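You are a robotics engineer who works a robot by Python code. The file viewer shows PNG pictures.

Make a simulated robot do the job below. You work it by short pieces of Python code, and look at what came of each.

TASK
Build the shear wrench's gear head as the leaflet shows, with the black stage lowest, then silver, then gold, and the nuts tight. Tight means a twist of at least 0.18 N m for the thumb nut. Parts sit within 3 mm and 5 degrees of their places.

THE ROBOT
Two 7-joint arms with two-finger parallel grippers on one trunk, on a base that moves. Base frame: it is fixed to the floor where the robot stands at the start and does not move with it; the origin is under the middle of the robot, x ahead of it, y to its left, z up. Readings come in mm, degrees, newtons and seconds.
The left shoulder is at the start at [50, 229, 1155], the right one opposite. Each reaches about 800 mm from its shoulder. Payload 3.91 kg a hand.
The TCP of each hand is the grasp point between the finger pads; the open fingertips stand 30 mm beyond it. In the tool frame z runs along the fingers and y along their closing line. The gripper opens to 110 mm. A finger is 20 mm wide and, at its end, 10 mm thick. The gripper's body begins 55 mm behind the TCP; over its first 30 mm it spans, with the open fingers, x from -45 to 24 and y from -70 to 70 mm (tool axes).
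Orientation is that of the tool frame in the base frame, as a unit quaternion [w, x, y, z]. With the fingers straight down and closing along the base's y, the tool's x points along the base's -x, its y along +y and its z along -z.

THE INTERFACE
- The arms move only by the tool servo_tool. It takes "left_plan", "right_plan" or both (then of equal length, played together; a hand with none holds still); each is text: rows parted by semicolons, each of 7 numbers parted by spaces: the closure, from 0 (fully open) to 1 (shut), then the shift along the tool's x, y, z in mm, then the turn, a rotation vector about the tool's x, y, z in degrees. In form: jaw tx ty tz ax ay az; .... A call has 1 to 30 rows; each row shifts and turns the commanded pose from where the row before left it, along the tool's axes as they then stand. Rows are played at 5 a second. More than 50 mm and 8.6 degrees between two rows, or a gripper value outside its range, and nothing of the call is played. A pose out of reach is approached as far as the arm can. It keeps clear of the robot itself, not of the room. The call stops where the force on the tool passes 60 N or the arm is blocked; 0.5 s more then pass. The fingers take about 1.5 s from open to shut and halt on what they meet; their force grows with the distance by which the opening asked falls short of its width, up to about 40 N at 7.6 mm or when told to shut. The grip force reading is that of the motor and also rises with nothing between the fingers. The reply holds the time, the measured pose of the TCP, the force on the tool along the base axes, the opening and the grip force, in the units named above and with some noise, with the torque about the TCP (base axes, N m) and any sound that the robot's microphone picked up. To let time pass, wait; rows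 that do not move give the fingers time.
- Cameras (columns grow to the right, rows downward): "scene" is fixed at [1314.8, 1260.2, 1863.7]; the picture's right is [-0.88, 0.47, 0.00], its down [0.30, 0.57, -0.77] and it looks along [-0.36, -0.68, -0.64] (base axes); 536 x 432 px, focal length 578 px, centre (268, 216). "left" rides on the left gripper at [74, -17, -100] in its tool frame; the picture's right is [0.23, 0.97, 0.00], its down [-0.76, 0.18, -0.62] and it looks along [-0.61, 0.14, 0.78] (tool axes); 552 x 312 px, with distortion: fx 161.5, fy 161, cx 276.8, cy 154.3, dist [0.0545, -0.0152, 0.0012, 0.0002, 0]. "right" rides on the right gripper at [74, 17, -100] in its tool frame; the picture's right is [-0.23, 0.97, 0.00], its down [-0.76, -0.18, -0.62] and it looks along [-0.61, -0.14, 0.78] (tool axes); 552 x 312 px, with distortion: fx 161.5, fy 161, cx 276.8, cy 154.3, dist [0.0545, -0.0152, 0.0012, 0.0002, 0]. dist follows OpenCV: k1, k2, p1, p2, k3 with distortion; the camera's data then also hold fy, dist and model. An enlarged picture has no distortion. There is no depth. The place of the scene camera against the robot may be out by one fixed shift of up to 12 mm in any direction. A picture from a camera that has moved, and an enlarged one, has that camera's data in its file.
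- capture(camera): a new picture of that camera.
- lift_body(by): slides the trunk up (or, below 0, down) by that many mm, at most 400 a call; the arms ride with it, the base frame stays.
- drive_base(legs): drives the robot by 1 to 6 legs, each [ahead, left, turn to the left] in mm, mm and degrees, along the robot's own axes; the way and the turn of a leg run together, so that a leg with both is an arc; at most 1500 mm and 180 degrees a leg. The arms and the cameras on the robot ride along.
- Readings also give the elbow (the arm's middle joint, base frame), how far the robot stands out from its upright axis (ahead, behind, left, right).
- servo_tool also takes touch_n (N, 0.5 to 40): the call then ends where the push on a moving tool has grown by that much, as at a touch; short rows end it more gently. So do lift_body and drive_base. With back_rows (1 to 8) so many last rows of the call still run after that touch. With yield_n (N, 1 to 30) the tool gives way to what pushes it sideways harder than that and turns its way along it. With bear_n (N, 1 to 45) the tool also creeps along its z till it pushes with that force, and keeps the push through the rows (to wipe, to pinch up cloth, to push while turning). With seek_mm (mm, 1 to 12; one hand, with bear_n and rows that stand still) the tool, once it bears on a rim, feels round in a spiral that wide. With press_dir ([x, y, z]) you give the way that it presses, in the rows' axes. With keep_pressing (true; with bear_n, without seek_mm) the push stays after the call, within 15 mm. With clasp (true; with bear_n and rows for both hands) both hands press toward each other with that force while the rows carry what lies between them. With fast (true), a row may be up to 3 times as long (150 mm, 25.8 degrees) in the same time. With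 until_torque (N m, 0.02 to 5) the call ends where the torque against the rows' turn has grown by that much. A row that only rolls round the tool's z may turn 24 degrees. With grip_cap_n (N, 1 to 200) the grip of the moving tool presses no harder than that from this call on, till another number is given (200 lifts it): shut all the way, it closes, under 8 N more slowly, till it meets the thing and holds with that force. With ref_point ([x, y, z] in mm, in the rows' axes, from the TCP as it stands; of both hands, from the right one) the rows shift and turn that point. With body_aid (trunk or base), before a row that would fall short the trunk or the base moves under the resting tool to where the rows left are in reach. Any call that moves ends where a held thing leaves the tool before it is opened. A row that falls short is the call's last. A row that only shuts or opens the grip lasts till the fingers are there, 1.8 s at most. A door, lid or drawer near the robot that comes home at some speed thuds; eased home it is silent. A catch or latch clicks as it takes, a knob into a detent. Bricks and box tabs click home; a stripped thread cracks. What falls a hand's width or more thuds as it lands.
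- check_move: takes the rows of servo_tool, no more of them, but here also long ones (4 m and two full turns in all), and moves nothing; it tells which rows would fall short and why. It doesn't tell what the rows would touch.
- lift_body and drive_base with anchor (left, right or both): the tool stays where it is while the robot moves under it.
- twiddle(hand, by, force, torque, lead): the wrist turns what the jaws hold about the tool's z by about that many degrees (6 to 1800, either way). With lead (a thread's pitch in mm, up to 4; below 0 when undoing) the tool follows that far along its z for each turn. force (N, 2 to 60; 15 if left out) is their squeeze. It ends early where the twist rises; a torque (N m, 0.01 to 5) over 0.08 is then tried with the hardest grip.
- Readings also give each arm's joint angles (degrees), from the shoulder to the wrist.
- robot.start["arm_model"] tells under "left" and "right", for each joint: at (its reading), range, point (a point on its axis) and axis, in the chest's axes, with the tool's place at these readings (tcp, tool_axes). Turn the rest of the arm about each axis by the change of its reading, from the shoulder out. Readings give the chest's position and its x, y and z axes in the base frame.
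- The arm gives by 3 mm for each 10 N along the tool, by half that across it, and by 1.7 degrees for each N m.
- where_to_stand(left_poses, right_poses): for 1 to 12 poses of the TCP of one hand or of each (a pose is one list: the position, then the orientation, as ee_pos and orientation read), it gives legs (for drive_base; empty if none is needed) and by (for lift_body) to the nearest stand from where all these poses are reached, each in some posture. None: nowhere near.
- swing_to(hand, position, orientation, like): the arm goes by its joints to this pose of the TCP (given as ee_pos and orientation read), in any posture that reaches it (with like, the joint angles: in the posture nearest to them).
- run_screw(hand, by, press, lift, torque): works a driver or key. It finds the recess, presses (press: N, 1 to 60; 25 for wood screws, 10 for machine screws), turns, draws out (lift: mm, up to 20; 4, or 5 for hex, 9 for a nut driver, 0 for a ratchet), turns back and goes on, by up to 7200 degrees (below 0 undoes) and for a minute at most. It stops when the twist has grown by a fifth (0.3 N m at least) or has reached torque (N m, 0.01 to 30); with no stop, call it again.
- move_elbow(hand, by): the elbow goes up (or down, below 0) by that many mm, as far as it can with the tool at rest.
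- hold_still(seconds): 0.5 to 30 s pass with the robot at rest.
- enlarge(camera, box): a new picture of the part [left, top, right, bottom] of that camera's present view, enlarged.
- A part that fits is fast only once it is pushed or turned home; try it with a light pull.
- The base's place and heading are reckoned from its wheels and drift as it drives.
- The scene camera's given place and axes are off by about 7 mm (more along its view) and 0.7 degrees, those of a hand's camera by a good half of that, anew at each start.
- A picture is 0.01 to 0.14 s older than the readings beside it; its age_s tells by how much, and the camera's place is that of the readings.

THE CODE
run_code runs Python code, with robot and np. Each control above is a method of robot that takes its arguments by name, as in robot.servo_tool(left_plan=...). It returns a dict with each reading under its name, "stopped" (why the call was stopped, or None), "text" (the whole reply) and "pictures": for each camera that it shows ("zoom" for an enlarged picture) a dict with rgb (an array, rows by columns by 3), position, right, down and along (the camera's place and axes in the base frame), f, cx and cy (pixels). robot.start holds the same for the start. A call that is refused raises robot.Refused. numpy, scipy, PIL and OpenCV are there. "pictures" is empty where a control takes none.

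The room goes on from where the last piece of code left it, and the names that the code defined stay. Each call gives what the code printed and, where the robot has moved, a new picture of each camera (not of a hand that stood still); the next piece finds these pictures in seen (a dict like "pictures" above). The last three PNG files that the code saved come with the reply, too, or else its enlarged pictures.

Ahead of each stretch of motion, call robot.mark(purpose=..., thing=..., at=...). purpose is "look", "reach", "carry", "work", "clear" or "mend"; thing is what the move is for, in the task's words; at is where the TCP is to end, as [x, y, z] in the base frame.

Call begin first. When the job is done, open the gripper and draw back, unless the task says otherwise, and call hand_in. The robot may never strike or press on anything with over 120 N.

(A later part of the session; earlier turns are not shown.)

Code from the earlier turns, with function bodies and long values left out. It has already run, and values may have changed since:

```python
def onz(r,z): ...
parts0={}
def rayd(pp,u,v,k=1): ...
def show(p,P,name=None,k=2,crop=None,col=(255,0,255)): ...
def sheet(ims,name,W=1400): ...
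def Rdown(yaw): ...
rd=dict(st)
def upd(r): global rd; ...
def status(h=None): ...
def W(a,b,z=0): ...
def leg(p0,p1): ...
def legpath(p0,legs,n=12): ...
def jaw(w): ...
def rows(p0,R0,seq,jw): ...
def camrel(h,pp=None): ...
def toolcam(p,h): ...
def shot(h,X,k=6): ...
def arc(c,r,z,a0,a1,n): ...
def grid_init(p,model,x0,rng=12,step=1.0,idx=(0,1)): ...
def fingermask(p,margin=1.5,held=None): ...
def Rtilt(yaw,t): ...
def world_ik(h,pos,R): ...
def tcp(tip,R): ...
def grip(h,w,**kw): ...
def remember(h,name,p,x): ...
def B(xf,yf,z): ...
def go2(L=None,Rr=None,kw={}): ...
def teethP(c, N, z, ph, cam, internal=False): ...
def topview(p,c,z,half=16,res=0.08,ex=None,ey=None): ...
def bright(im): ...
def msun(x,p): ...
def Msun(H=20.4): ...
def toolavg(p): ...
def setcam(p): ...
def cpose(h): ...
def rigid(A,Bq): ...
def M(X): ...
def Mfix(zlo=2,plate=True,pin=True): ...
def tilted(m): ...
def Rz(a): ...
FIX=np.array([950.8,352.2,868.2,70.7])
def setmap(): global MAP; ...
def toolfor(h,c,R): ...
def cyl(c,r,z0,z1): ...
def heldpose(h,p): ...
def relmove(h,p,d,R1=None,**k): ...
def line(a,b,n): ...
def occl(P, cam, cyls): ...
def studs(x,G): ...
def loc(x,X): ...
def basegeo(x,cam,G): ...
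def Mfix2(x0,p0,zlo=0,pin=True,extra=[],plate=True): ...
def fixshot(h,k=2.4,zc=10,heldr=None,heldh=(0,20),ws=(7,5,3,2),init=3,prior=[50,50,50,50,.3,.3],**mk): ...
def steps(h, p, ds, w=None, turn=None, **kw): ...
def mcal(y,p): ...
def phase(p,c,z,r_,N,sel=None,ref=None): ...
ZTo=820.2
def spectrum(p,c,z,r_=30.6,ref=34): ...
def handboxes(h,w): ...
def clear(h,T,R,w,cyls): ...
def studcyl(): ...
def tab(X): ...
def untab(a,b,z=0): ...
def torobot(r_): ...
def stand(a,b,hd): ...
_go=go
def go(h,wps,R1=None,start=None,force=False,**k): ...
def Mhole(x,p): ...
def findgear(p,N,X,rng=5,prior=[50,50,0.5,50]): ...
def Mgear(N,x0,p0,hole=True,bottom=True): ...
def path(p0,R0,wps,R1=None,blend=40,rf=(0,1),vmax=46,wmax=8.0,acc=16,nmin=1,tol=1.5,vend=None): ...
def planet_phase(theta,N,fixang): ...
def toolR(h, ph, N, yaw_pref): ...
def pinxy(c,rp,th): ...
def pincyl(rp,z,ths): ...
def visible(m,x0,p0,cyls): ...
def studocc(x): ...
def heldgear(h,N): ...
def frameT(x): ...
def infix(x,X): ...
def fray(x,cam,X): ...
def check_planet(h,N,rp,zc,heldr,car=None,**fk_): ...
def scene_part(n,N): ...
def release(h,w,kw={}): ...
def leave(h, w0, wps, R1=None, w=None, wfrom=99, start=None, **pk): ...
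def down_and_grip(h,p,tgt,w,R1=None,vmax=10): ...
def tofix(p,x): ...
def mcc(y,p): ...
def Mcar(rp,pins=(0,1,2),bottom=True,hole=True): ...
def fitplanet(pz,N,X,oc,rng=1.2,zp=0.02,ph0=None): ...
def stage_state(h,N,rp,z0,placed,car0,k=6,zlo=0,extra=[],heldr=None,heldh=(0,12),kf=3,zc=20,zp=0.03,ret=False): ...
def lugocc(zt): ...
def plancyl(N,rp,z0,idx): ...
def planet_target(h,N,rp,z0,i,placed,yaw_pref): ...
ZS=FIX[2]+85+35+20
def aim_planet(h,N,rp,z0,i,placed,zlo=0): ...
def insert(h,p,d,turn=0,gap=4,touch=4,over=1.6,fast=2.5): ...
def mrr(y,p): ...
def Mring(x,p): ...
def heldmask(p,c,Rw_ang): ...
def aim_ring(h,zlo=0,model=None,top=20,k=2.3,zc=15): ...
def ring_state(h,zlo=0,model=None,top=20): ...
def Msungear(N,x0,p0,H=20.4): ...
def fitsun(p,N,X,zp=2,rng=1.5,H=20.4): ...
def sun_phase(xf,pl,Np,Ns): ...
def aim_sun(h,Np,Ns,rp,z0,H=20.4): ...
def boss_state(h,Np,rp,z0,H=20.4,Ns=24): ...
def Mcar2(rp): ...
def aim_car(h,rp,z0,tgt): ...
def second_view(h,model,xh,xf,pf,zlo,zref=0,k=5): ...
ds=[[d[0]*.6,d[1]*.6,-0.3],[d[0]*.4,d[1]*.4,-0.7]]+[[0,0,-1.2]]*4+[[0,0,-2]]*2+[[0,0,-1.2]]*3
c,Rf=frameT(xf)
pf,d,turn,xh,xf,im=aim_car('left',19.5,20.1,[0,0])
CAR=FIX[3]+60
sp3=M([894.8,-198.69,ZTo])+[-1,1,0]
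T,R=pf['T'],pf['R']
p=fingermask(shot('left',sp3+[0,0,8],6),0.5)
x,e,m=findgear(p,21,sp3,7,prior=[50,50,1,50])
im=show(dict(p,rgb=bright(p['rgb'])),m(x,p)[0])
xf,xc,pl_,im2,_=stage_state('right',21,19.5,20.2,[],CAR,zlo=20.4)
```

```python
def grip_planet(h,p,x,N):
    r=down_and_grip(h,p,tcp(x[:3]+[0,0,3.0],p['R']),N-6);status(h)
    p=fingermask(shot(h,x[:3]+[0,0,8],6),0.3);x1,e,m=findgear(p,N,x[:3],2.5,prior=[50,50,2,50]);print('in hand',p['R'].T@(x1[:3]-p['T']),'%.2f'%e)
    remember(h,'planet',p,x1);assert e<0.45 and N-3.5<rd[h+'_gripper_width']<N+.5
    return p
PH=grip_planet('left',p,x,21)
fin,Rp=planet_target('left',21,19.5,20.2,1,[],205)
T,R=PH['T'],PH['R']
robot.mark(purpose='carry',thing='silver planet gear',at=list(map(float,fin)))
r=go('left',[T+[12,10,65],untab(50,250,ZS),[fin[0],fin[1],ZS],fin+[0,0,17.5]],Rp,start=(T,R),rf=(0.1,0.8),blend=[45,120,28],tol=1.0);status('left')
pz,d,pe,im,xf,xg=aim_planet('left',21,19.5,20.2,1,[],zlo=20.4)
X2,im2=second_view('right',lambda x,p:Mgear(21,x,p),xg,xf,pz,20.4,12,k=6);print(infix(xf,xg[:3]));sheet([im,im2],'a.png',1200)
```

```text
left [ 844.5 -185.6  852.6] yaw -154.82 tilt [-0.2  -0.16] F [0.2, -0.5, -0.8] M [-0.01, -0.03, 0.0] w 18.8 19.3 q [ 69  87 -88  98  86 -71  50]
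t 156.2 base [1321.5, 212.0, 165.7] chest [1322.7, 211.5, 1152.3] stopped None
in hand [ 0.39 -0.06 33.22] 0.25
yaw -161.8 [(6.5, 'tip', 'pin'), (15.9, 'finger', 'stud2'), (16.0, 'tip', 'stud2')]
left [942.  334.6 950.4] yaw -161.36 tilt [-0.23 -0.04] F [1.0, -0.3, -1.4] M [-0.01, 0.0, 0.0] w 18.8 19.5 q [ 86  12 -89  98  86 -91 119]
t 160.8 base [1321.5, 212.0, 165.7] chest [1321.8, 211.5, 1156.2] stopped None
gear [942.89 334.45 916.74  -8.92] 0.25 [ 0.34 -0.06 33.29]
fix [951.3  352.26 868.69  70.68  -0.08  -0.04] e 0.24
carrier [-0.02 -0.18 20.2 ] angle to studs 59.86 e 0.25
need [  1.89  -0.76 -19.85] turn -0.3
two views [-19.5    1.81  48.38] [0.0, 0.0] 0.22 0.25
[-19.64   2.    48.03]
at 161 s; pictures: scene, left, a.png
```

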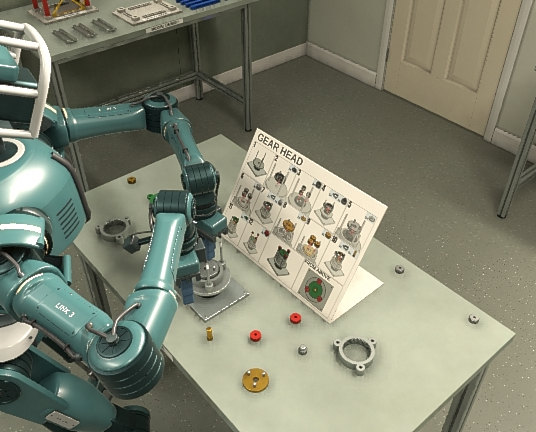

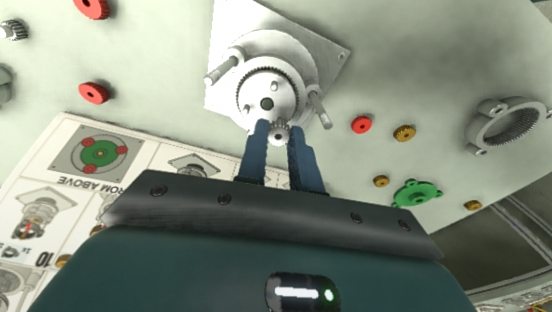

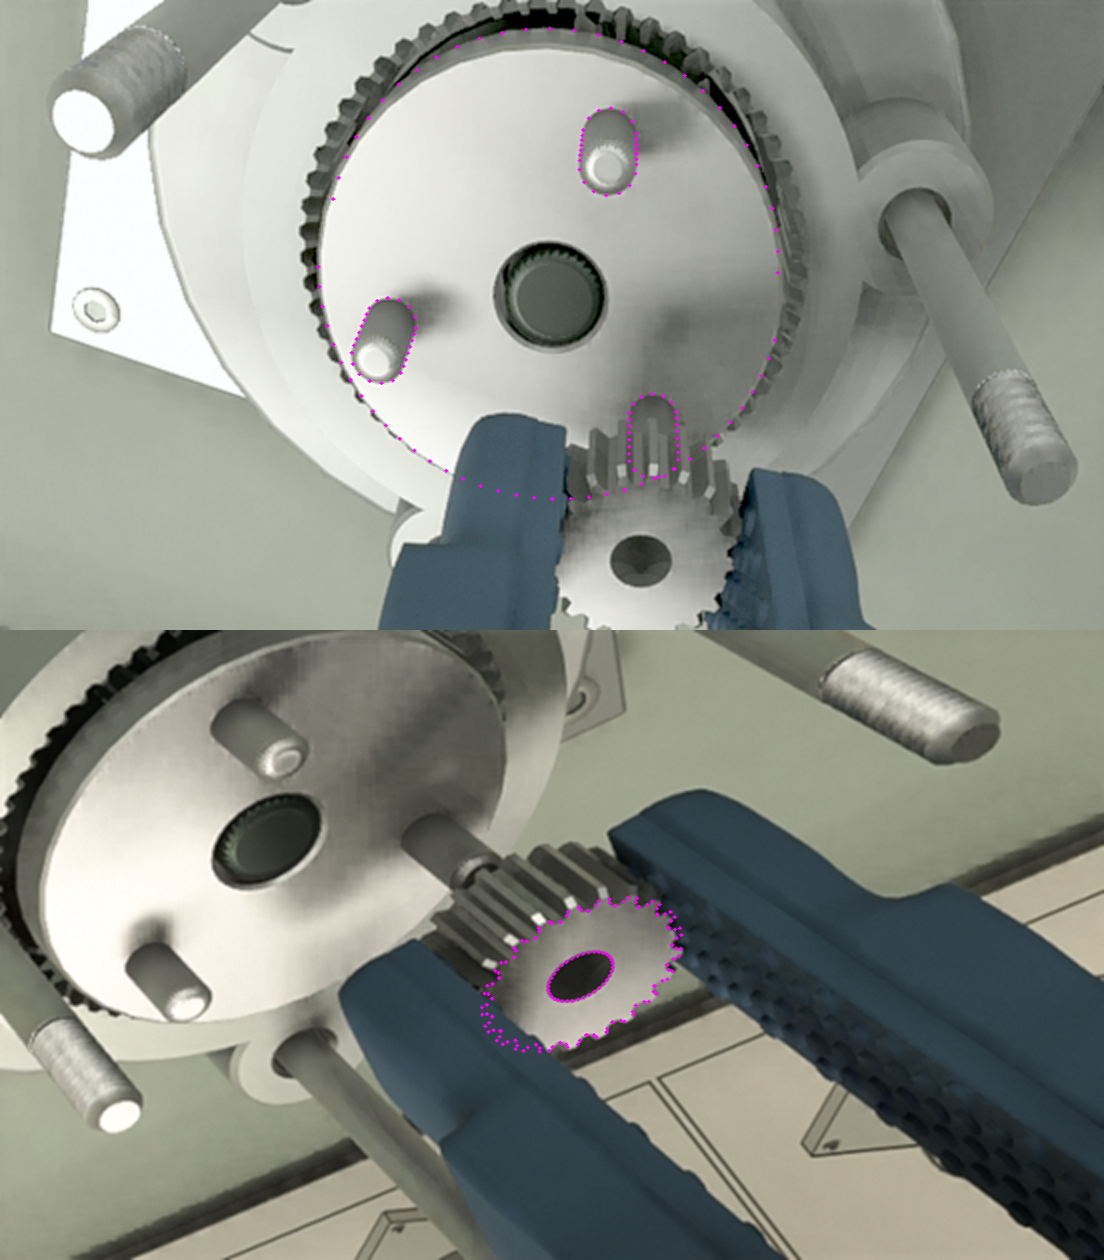

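```python
def put_planet(h,N,rp,z0,i,placed,pz,d,pe,zlo,tol=0.6):
    gap=-d[2]-11.9
    if np.hypot(*d[:2])>1.2 or gap>6:
        dz=-(gap-2.0);n=3
        r=steps(h,pz,[[d[0]*.5,d[1]*.5,dz*.4],[d[0]*.5,d[1]*.5,dz*.4],[0,0,dz*.2]],turn=[pe,0,0])
        pz,d,pe,im,xf,xg=aim_planet(h,N,rp,z0,i,placed,zlo=zlo);gap=-d[2]-11.9
        if np.hypot(*d[:2])>1.6: return None,im
    r=insert(h,pz,d,0,gap=gap);status(h)
    pg,xg,p,x=check_planet(h,N,rp,z0*.6,N/2+1,zlo=zlo,plate=False,extra=[(FIX[0],FIX[1],39,FIX[2],FIX[2]+z0+20)]+lugocc(zlo))
    return p,show(pg,None)
p,im=put_planet('left',21,19.5,20.2,1,[],pz,d+[-0.15,0,0],pe,20.4);sheet([im],'a.png')
```

```text
gear [944.39 333.41 910.21  -9.49] 0.02 [ 0.37 -0.04 33.2 ]
fix [951.3  351.98 868.38  70.67  -0.07  -0.1 ] e 0.25
carrier [-0.08 -0.17 20.19] angle to studs 59.92 e 0.24
need [  0.34   0.01 -13.63] turn 0.2
left [944.  332.1 931.6] yaw -161.94 tilt [-0.11 -0.02] F [-0.1, -0.5, 0.8] M [0.03, -0.04, -0.02] w 18.8 19.3 q [ 86  12 -91  98  85 -89 119]
t 164.1 base [1321.5, 212.1, 165.7] chest [1322.5, 210.7, 1153.4] stopped stopped in row 9 (left hand): the force on the tool changed by as much as was asked; the commanded pose now lies on the row's line, as far along as the tool got
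gear in fix [-20.74  -0.26  29.17] r 20.75 tool [ 0.34 -0.05 33.29] 0.18848094909561852 0.26030571350355763
at 164 s; pictures: scene, left, a.png
```

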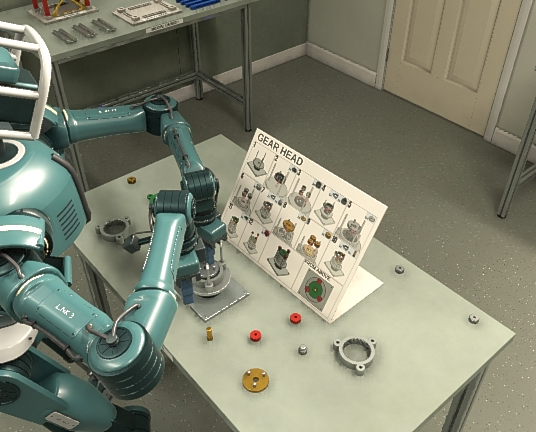

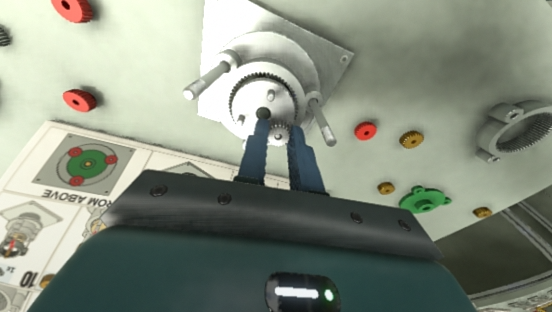

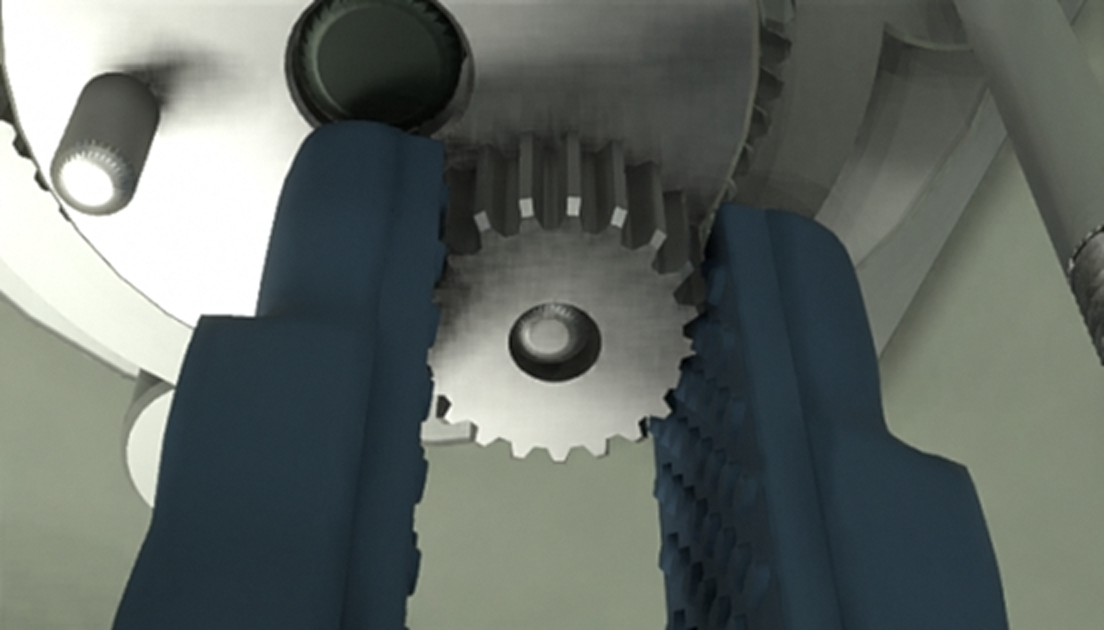

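```python
T,R=p['T'],p['R'];hd=rd['robot x, y, heading'][2];tl=B(390,120,1035)
robot.mark(purpose='clear',thing='silver planet gear',at=list(map(float,tl)))
r=leave('left',27,[[T[0],T[1],1035],tl],Rdown(hd+10),w=37,start=(T,R),rf=(0.4,1),blend=35);status('left')
xf,xc,pl_,im2,_=stage_state('right',21,19.5,20.2,[1],CAR,zlo=20.4);sheet([im2],'a.png',1200)
b0=rd['robot x, y, heading']
legs=[leg(b0,stand(-520,-520,2)),leg(stand(-520,-520,2),stand(-150,-905,88)),leg(stand(-150,-905,88),stand(305,-865,90))];print(legs)
pp=legpath(b0,legs);print(np.array([tab(q) for q in pp[::3]]).round().T)
```

```text
left [ 914.1  193.4 1033.7] yaw 175.41 tilt [ 0.22 -0.12] F [0.0, -0.9, 0.0] M [0.02, -0.03, -0.01] w 37.3 0.0 q [  93   37  -79  114   97 -100   87]
t 166.9 base [1321.5, 212.0, 165.7] chest [1322.2, 211.3, 1151.3] stopped None
fix [952.3  352.33 869.87  70.85  -0.09   0.28] e 0.24
carrier [-0.64 -1.19 20.2 ] angle to studs 59.62 e 0.25
planet 1 r 21.51 angle 59.26 ring phase error -1.3 deg score 0.71
[[-35.6, -753.0, 26.7], [-11.7, -587.5, 86.0], [47.9, -454.3, 2.0]]
[[-339. -415. -472. -507. -520. -491. -411. -292. -150.  -36.   78.  192.  305.]
 [ 205.   33. -147. -332. -520. -663. -786. -870. -905. -897. -887. -877. -865.]]
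at 167 s; pictures: scene, left, a.png
```

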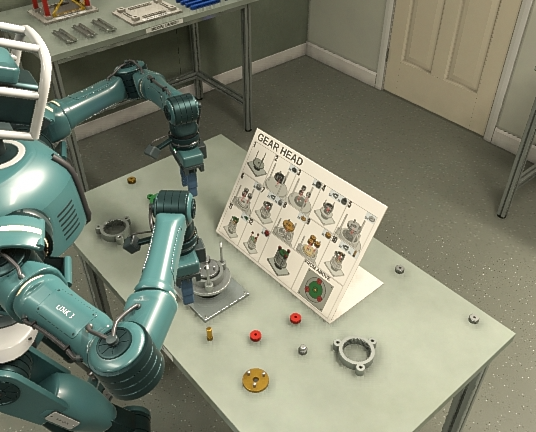

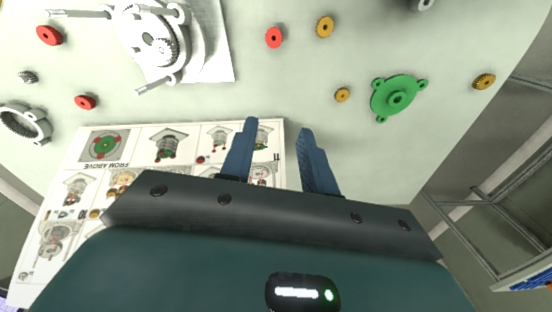

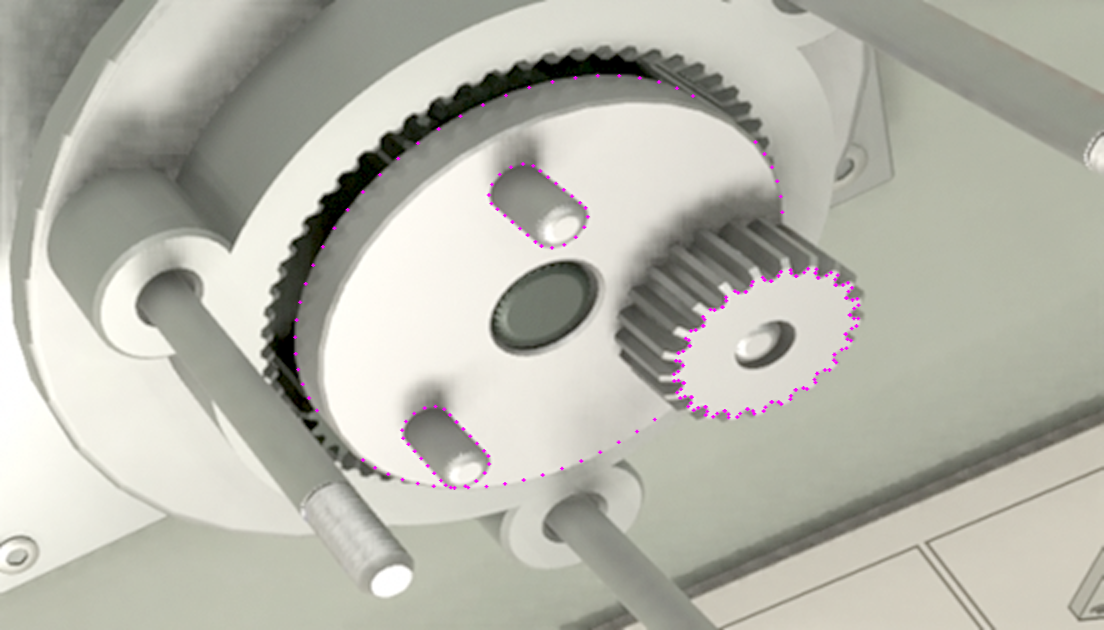

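```python
robot.mark(purpose='reach',thing='silver planet gears',at=list(map(float,untab(411,-469,900))))
r=upd(robot.drive_base(legs=legs));status();print(stand(305,-865,90))
```

```text
left [ 695.1  767.4 1034. ] yaw -67.98 tilt [0.03 0.25] F [0.1, -0.3, 0.5] M [-0.03, -0.02, 0.0] w 37.3 0.1 q [  93   37  -79  114   98 -101   87]
right [ 364.6  761.  1029.6] yaw -73.26 tilt [ 0.28 -0.2 ] F [0.6, 0.1, 0.5] M [0.0, -0.01, 0.0] w 35.8 0.0 q [ 104   60  -91  132  -77   94 -112]
t 183.3 base [497.4, 1127.1, -78.0] chest [498.8, 1125.5, 1151.4] stopped None
[np.float64(495.4616407601829), np.float64(1147.9309829521578), np.float64(280.4)]
at 183 s; pictures: scene, right, left
```

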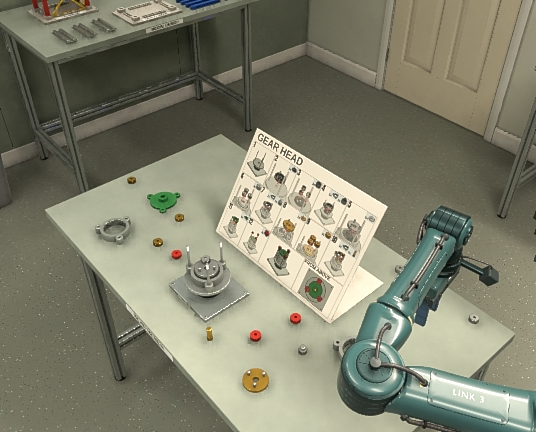

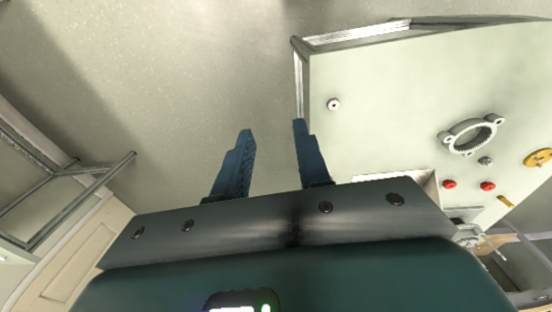

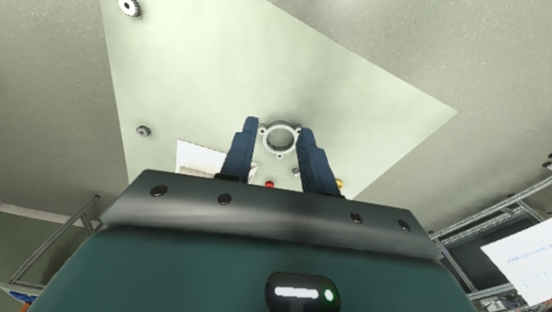

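```python
X1=onz(rayd(seen['left'],143,131),832);X2=onz(rayd(seen['right'],335,105),832);print(X1,X2)
p=shot('left',X1,6);xa,e,m=findgear(p,21,[X1[0],X1[1],ZTo],7,prior=[50,50,.05,50]);print(xa,e);ims=[show(p,m(xa,p)[0],crop=80)]
p=shot('right',X2,6);xb,e,m=findgear(p,21,[X2[0],X2[1],ZTo],7,prior=[50,50,.05,50]);print(xb,e);ims.append(show(p,m(xb,p)[0],crop=80))
print('stand corner',onz(rayd(seen['left'],177,140),822), np.linalg.norm(xa[:2]-xb[:2]),np.linalg.norm(parts0['sp1'][:2]-parts0['sp2'][:2]))
sheet(ims,'a.png')
```

```text
[527.54 524.   832.  ] [477.46 724.56 832.  ]
[525.13 519.96 820.2    3.91] 0.234144674869267
[476.61 726.42 820.2    6.29] 0.2488256583775566
stand corner [587.58 530.93 822.  ] 212.09144789893503 213.89943502128529
at 183 s; pictures: a.png
```

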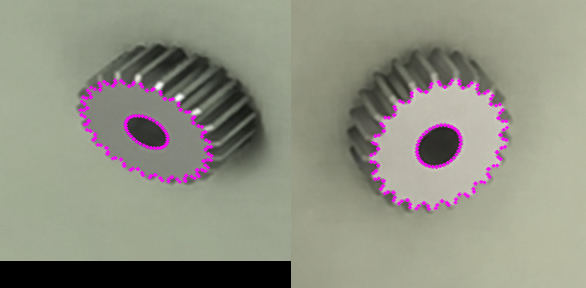

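```python
robot.mark(purpose='reach',thing='silver planet gear',at=list(map(float,xa[:3]+[0,0,33])))
r=go('right',[xa[:3]+[-10,15,130],xa[:3]+[0,0,56]],Rdown(-80),w=37,rf=(0,0.7),blend=70);status('right')
p=fingermask(shot('right',xa[:3]+[0,0,8],6),0.5);x,e,m=findgear(p,21,xa[:3],7,prior=[50,50,1,50]);print(x,e,p['T'])
im=show(dict(p,rgb=bright(p['rgb'])),m(x,p)[0]);sheet([im],'a.png')
```

```text
right [524.  520.4 873.3] yaw -79.86 tilt [ 0.09 -0.07] F [-0.7, -0.5, 0.3] M [0.0, 0.0, -0.02] w 36.8 0.1 q [  84   12  -97   51  -90   80 -139]
t 185.9 base [497.3, 1127.1, -78.0] chest [498.7, 1123.7, 1153.9] stopped None
[523.89 518.85 820.11   4.18] 0.23784820106566718 [523.69 520.19 874.76]
at 186 s; pictures: scene, right, a.png
```

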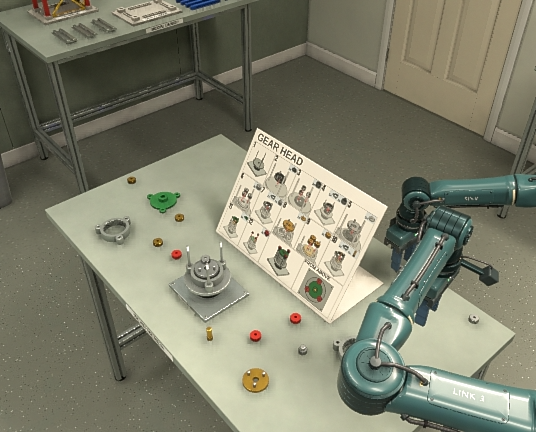

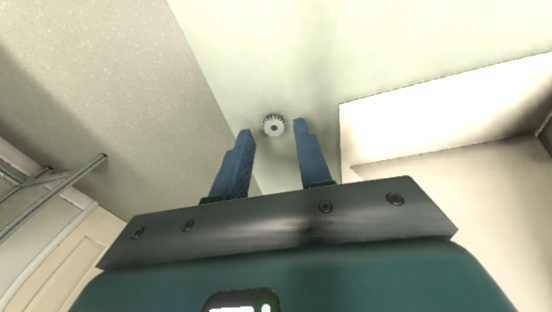

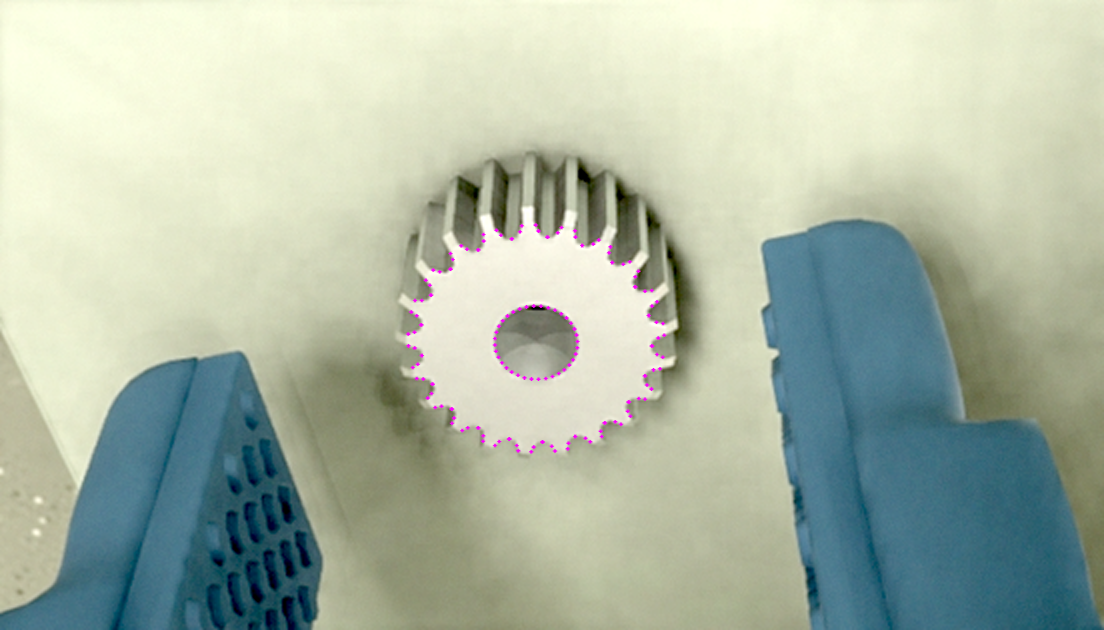

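```python
PR=grip_planet('right',p,x,21)
T=PR['T'];hd=rd['robot x, y, heading'][2]
robot.mark(purpose='reach',thing='silver planet gear',at=list(map(float,xb[:3]+[0,0,33])))
aL=dict(wps=[xb[:3]+[10,0,140],xb[:3]+[0,0,56]],R1=Rdown(-92),rf=(0,.7),delay=5,blend=70)
aR=dict(wps=[T+[-10,15,80],B(380,-290,1035)],R1=Rdown(hd),rf=(0.2,1),blend=60)
print(_go('left',aL['wps'],aL['R1'],check=True),_go('right',aR['wps'],aR['R1'],check=True))
```

```text
right [525.3 519.6 853.7] yaw -79.86 tilt [ 0.09 -0.07] F [-0.8, 0.0, 0.3] M [-0.01, 0.01, 0.03] w 19.5 23.4 q [  82   11  -97   48  -90   78 -140]
t 187.7 base [497.2, 1127.1, -78.0] chest [498.7, 1123.8, 1153.9] stopped None
in hand [ 1.19 -0.05 33.61] 0.23
every row is in reach every row is in reach
at 188 s; pictures: scene, right, 343_zoom.png
```

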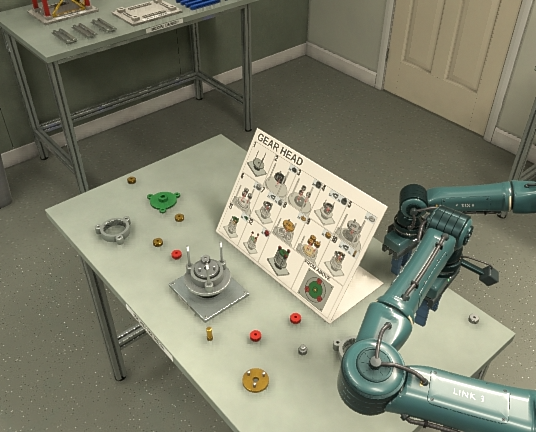

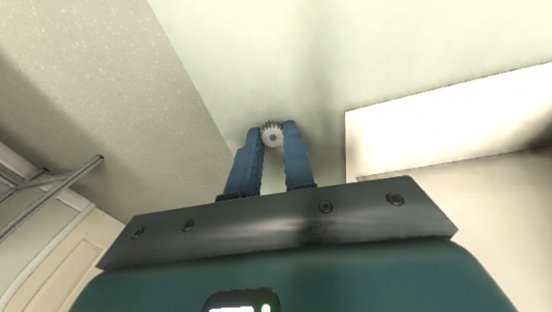

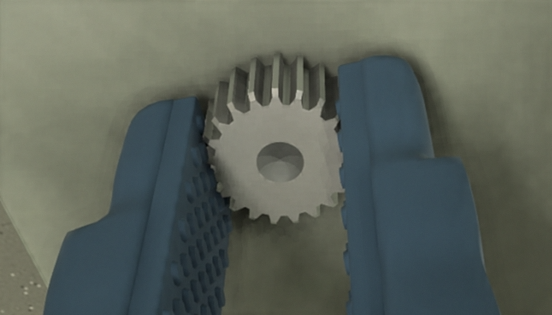

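```python
aL['delay']=7
r=go2(aL,aR);status()
p=fingermask(shot('left',xb[:3]+[0,0,8],6),0.5);x,e,m=findgear(p,21,xb[:3],7,prior=[50,50,1,50]);print(x,e,p['T'])
im=show(dict(p,rgb=bright(p['rgb'])),m(x,p)[0]);sheet([im],'a.png')
```

```text
left [474.4 726.1 875.7] yaw -91.94 tilt [ 0.16 -0.  ] F [0.1, 0.2, 0.2] M [-0.03, 0.03, 0.01] w 37.3 0.3 q [ 79  -3 -94  84  79 -86  73]
right [ 291.9  692.8 1036.7] yaw -77.98 tilt [-0.07 -0.09] F [-0.1, 0.3, -0.6] M [0.01, 0.01, -0.01] w 19.5 23.7 q [ 104   69  -92  119  -80   97 -129]
t 191.4 base [497.3, 1127.1, -78.0] chest [498.8, 1123.7, 1153.6] stopped None
[476.64 726.53 818.33   6.1 ] 0.1881105418729193 [476.15 725.73 875.72]
at 191 s; pictures: scene, right, left, a.png
```

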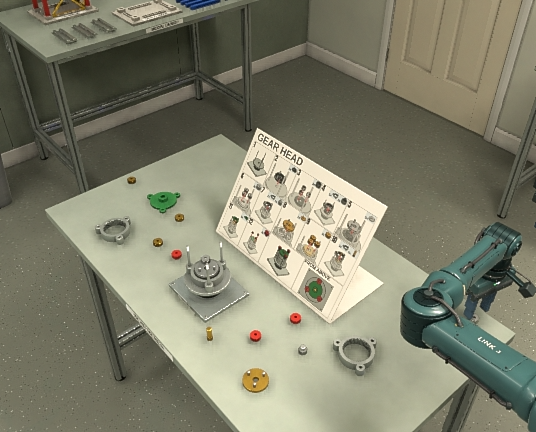

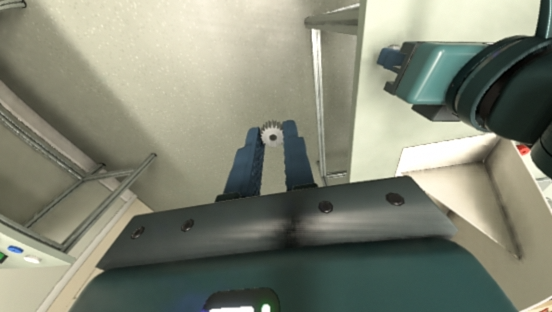

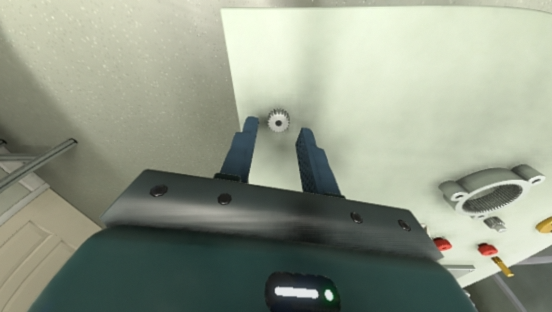

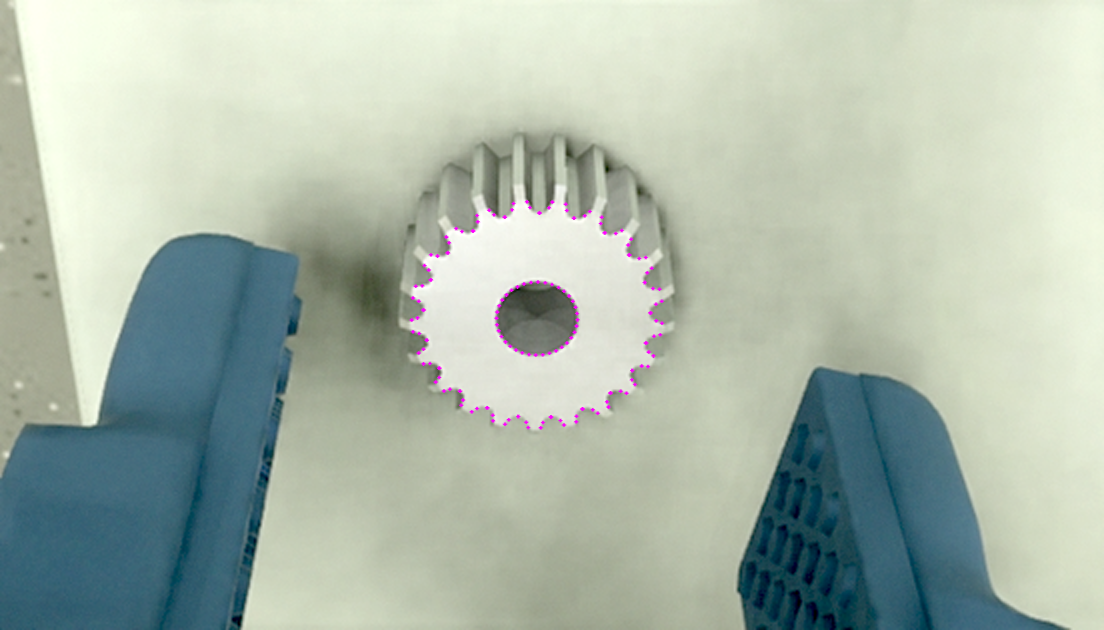

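```python
x[2]+=0.8
PL=grip_planet('left',p,x,21)
T=PL['T'];tl=B(350,170,1035)
robot.mark(purpose='carry',thing='silver planet gears',at=list(map(float,tl)))
r=go('left',[T+[10,0,90],tl],Rdown(hd-10),start=(T,PL['R']),rf=(0.2,1),blend=70);status('left')
b0=rd['robot x, y, heading'];W2=stand(-425,25,0)
legs=[leg(b0,stand(-150,-910,88)),leg(stand(-150,-910,88),stand(-525,-520,2)),leg(stand(-525,-520,2),W2)];print(legs)
robot.mark(purpose='carry',thing='silver planet gears',at=list(map(float,untab(-45,-265,1035))))
r=upd(robot.drive_base(legs=legs));status();print(W2)
```

```text
left [477.  726.4 852.5] yaw -91.94 tilt [-0.   -0.16] F [-0.6, 0.7, -0.4] M [0.02, 0.01, 0.01] w 19.2 19.5 q [ 76  -3 -95  82  77 -84  73]
t 193.5 base [497.3, 1127.1, -78.0] chest [498.7, 1123.8, 1153.6] stopped None
in hand [ 0.11 -0.08 33.13] 0.23
left [ 737.2  820.4 1036. ] yaw -88.22 tilt [-0.    0.16] F [0.1, 0.5, -0.5] M [-0.03, 0.0, -0.03] w 19.2 20.0 q [  93   50  -77  126  101 -101   67]
t 196.1 base [497.3, 1127.1, -78.0] chest [498.7, 1125.5, 1149.0] stopped None
[[-67.4, 456.8, -3.6], [11.7, 595.3, -86.0], [109.5, 543.2, -2.0]]
left [1073.4  184.1 1036.5] yaw -179.89 tilt [0.23 0.23] F [-0.4, -0.5, 0.0] M [-0.02, 0.0, 0.0] w 19.2 19.5 q [  93   50  -77  126  101 -101   67]
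right [ 958.9  633.5 1035. ] yaw -169.79 tilt [-0.11 -0.01] F [0.8, 0.1, 0.1] M [0.01, -0.01, 0.02] w 19.5 23.5 q [ 105   69  -92  119  -80   98 -129]
t 211.0 base [1384.2, 413.8, -169.7] chest [1385.3, 415.3, 1149.7] stopped None
[np.float64(1374.1308537269529), np.float64(404.33134996115336), np.float64(190.4)]
at 211 s; pictures: scene, right, left, 354_zoom.png
```

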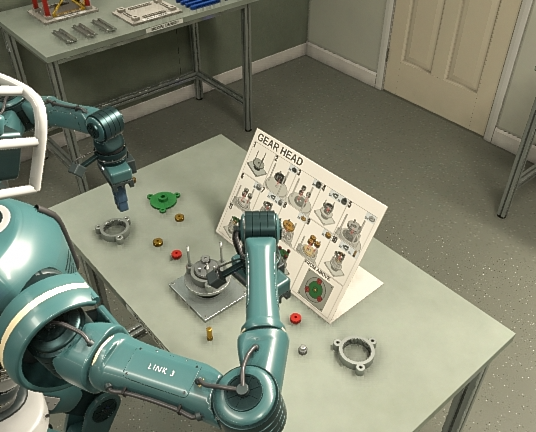

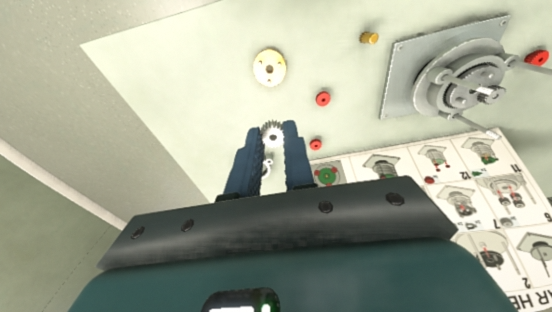

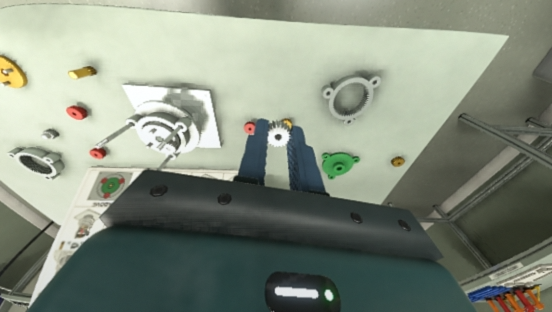

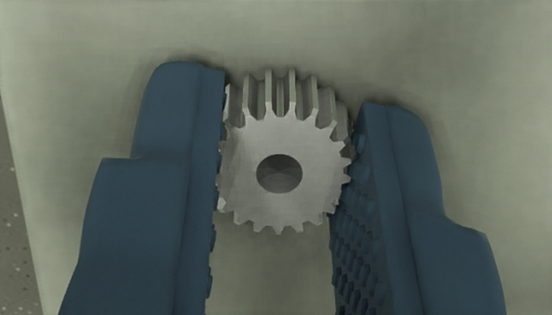

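```python
ims=[];XF=[]
for h in ['left','right']:
    p,x,e,m=fixshot(h,2.8,zc=25,pin=False,init=12,zlo=20.4,plate=False,ws=(9,7,5,3,2),extra=[(FIX[0],FIX[1],39,FIX[2],FIX[2]+30)]+lugocc(20.4));print(h,x,e);XF.append(x)
    ims.append(show(p,m(x,p)[0]))
sheet(ims,'a.png',1200)
```

```text
left [949.66 363.93 869.26  70.05   0.02   0.05] 0.2109807085316617
right [950.1  364.84 869.35  70.31  -0.71   0.11] 0.23695969853099436
at 211 s; pictures: a.png
```

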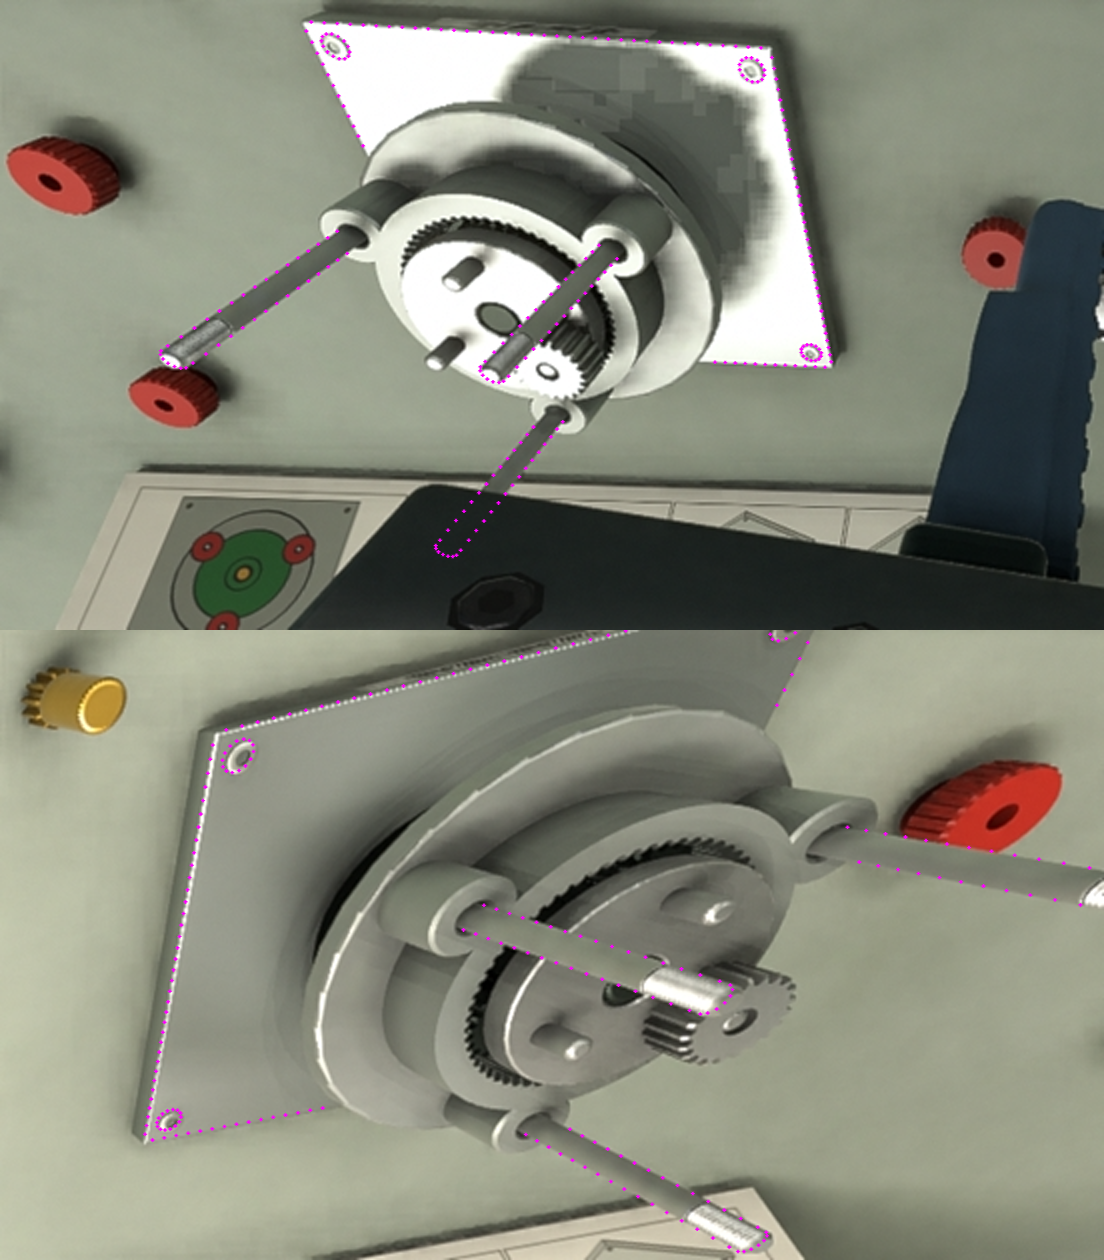

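```python
FIX[:]=[949.9,364.2,869.3,70.1];setmap();CAR=FIX[3]+59.7;HY=FIX[3]+119.7
fin,Rp=planet_target('right',21,19.5,20.2,0,[1],HY-52)
T,R=cpose('right');ZS=FIX[2]+85+35+18
robot.mark(purpose='carry',thing='silver planet gear',at=list(map(float,fin)))
r=go('right',[[fin[0],fin[1],ZS],fin+[0,0,16.5]],Rp,start=(T,R),rf=(0,0.7),blend=28,tol=1.0);status('right')
pz,d,pe,im,xf,xg=aim_planet('right',21,19.5,20.2,0,[1],zlo=20.4)
X2,im2=second_view('left',lambda x,p:Mgear(21,x,p),xg,xf,pz,20.4,12,k=6);print(infix(xf,xg[:3]));sheet([im,im2],'a.png',1200)
```

```text
yaw 129.2 [(6.5, 'finger', 'stud0'), (6.7, 'finger', 'stud1'), (9.1, 'tip', 'planet1')]
right [935.7 379.9 947.4] yaw 129.33 tilt [ 0.05 -0.15] F [-1.1, 0.8, 0.2] M [0.0, 0.0, -0.02] w 19.5 23.4 q [ 95  22 -99  96 -86  82 -45]
t 214.1 base [1384.2, 413.7, -169.7] chest [1382.8, 414.9, 1154.0] stopped None
gear [ 936.5   379.12  913.62 -146.39] 0.24 [ 1.07 -0.08 33.64]
fix [949.49 365.26 869.11  70.44  -0.04   0.1 ] e 0.21
carrier [-0.42 -1.27 20.19] angle to studs 59.90 e 0.25
planet 1 r 21.24 angle 59.92 ring phase error -0.1 deg score 0.67
need [ -0.04  -0.27 -16.31] turn -0.3
two views [ 9.42 17.65 42.97] [0.1, 0.1] 0.21 0.25
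[ 8.65 16.95 44.49]
at 214 s; pictures: scene, right, a.png
```

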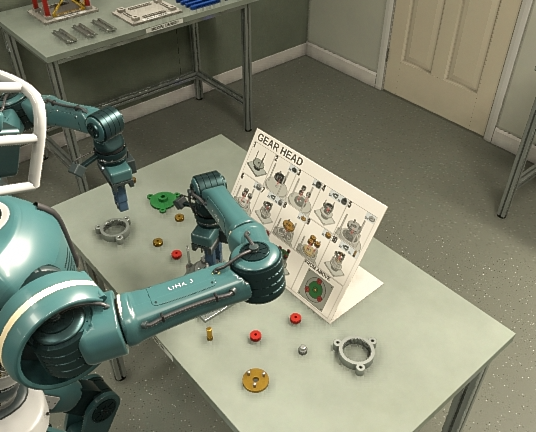

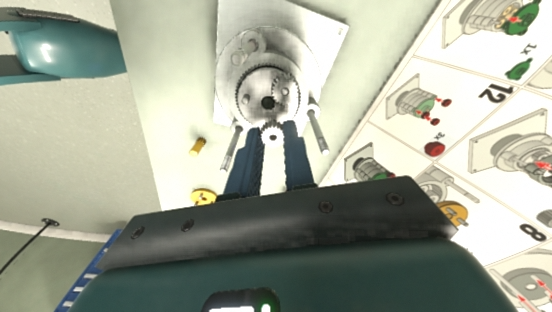

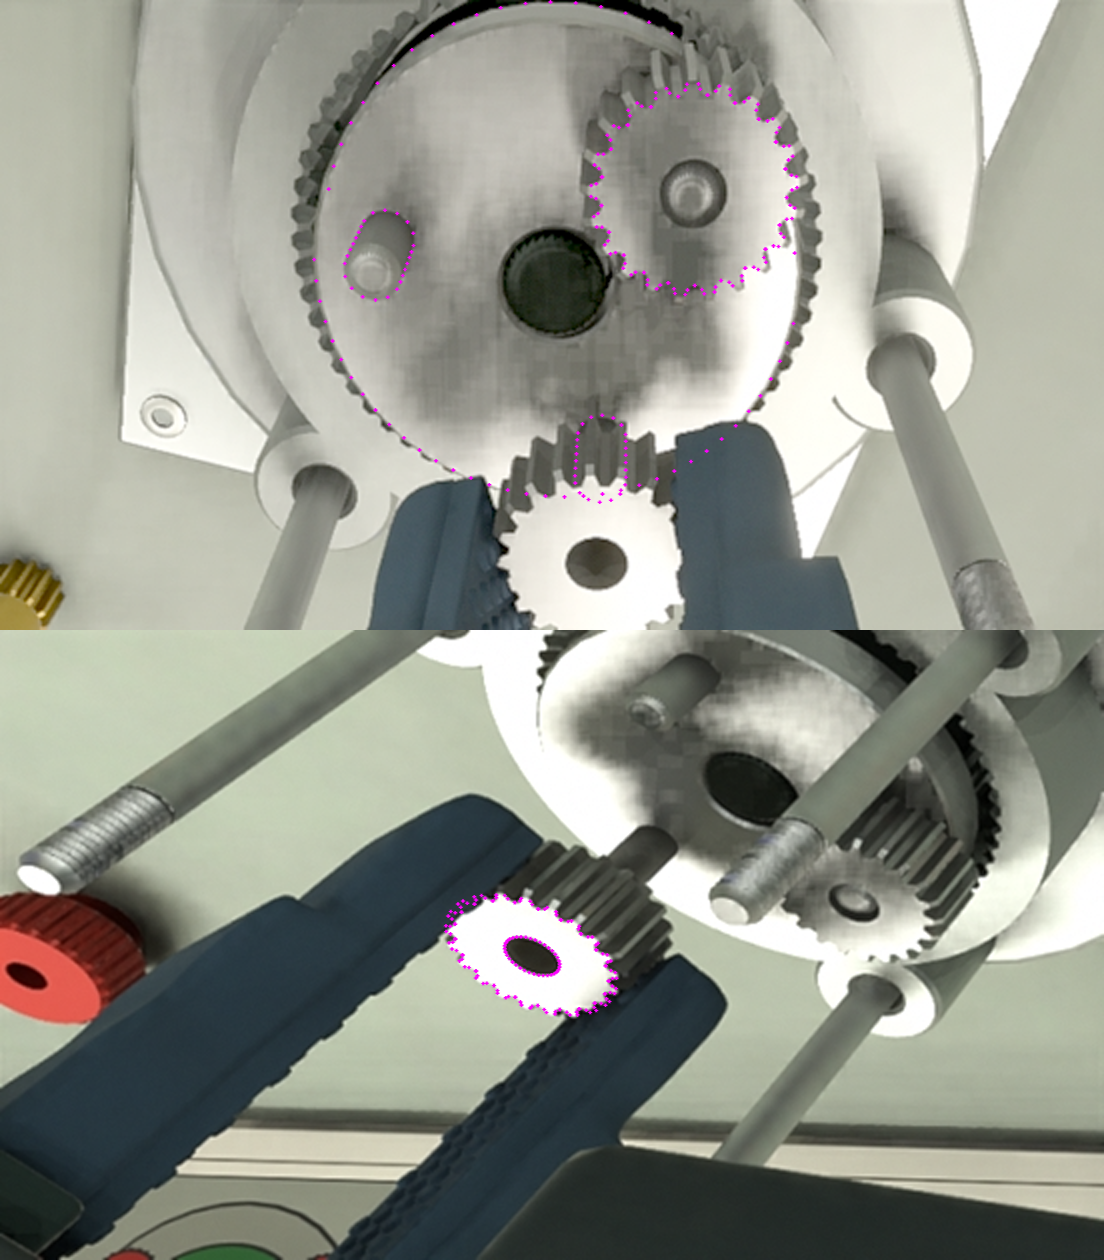

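```python
r=insert('right',pz,d+[0.15,0.35,0],0,gap=4.3);status('right')
def placed_state(h,N,rp,z0,i,placed,zlo):
    pg,xg,e,mg=heldgear(h,N)
    xf,xc,pl_,im,pz=stage_state(h,N,rp,z0,placed,CAR,k=4,heldr=N/2+1,kf=2,zc=z0*.7,zlo=zlo,zp=0.05)
    g=infix(xf,xg[:3]);nom=rp*np.array([np.cos(np.radians(60+120*i)),np.sin(np.radians(60+120*i))]);print('held gear in fix',g,'off nominal',g[:2]-nom)
    return pz,xf,g[:2]-nom,im
pz,xf,off,im=placed_state('right',21,19.5,20.2,0,[1],20.4);sheet([im],'a.png')
```

```text
right [935.2 380.3 930.9] yaw 129.33 tilt [ 0.05 -0.15] F [0.5, -0.8, 0.1] M [-0.02, -0.06, 0.02] w 19.5 23.7 q [  93   22 -100   96  -88   81  -45]
t 217.0 base [1384.2, 413.7, -169.7] chest [1382.9, 414.8, 1153.9] stopped stopped in row 11 (right hand): the force on the tool changed by as much as was asked; the commanded pose now lies on the row's line, as far along as the tool got
fix [948.95 365.14 868.89  70.42   0.03   0.11] e 0.20
carrier [-0.29 -1.18 20.2 ] angle to studs 59.69 e 0.25
planet 1 r 20.95 angle 58.85 ring phase error -3.0 deg score 0.60
held gear in fix [ 9.08 16.54 29.52] off nominal [-0.67 -0.35]
at 217 s; pictures: scene, right, a.png
```

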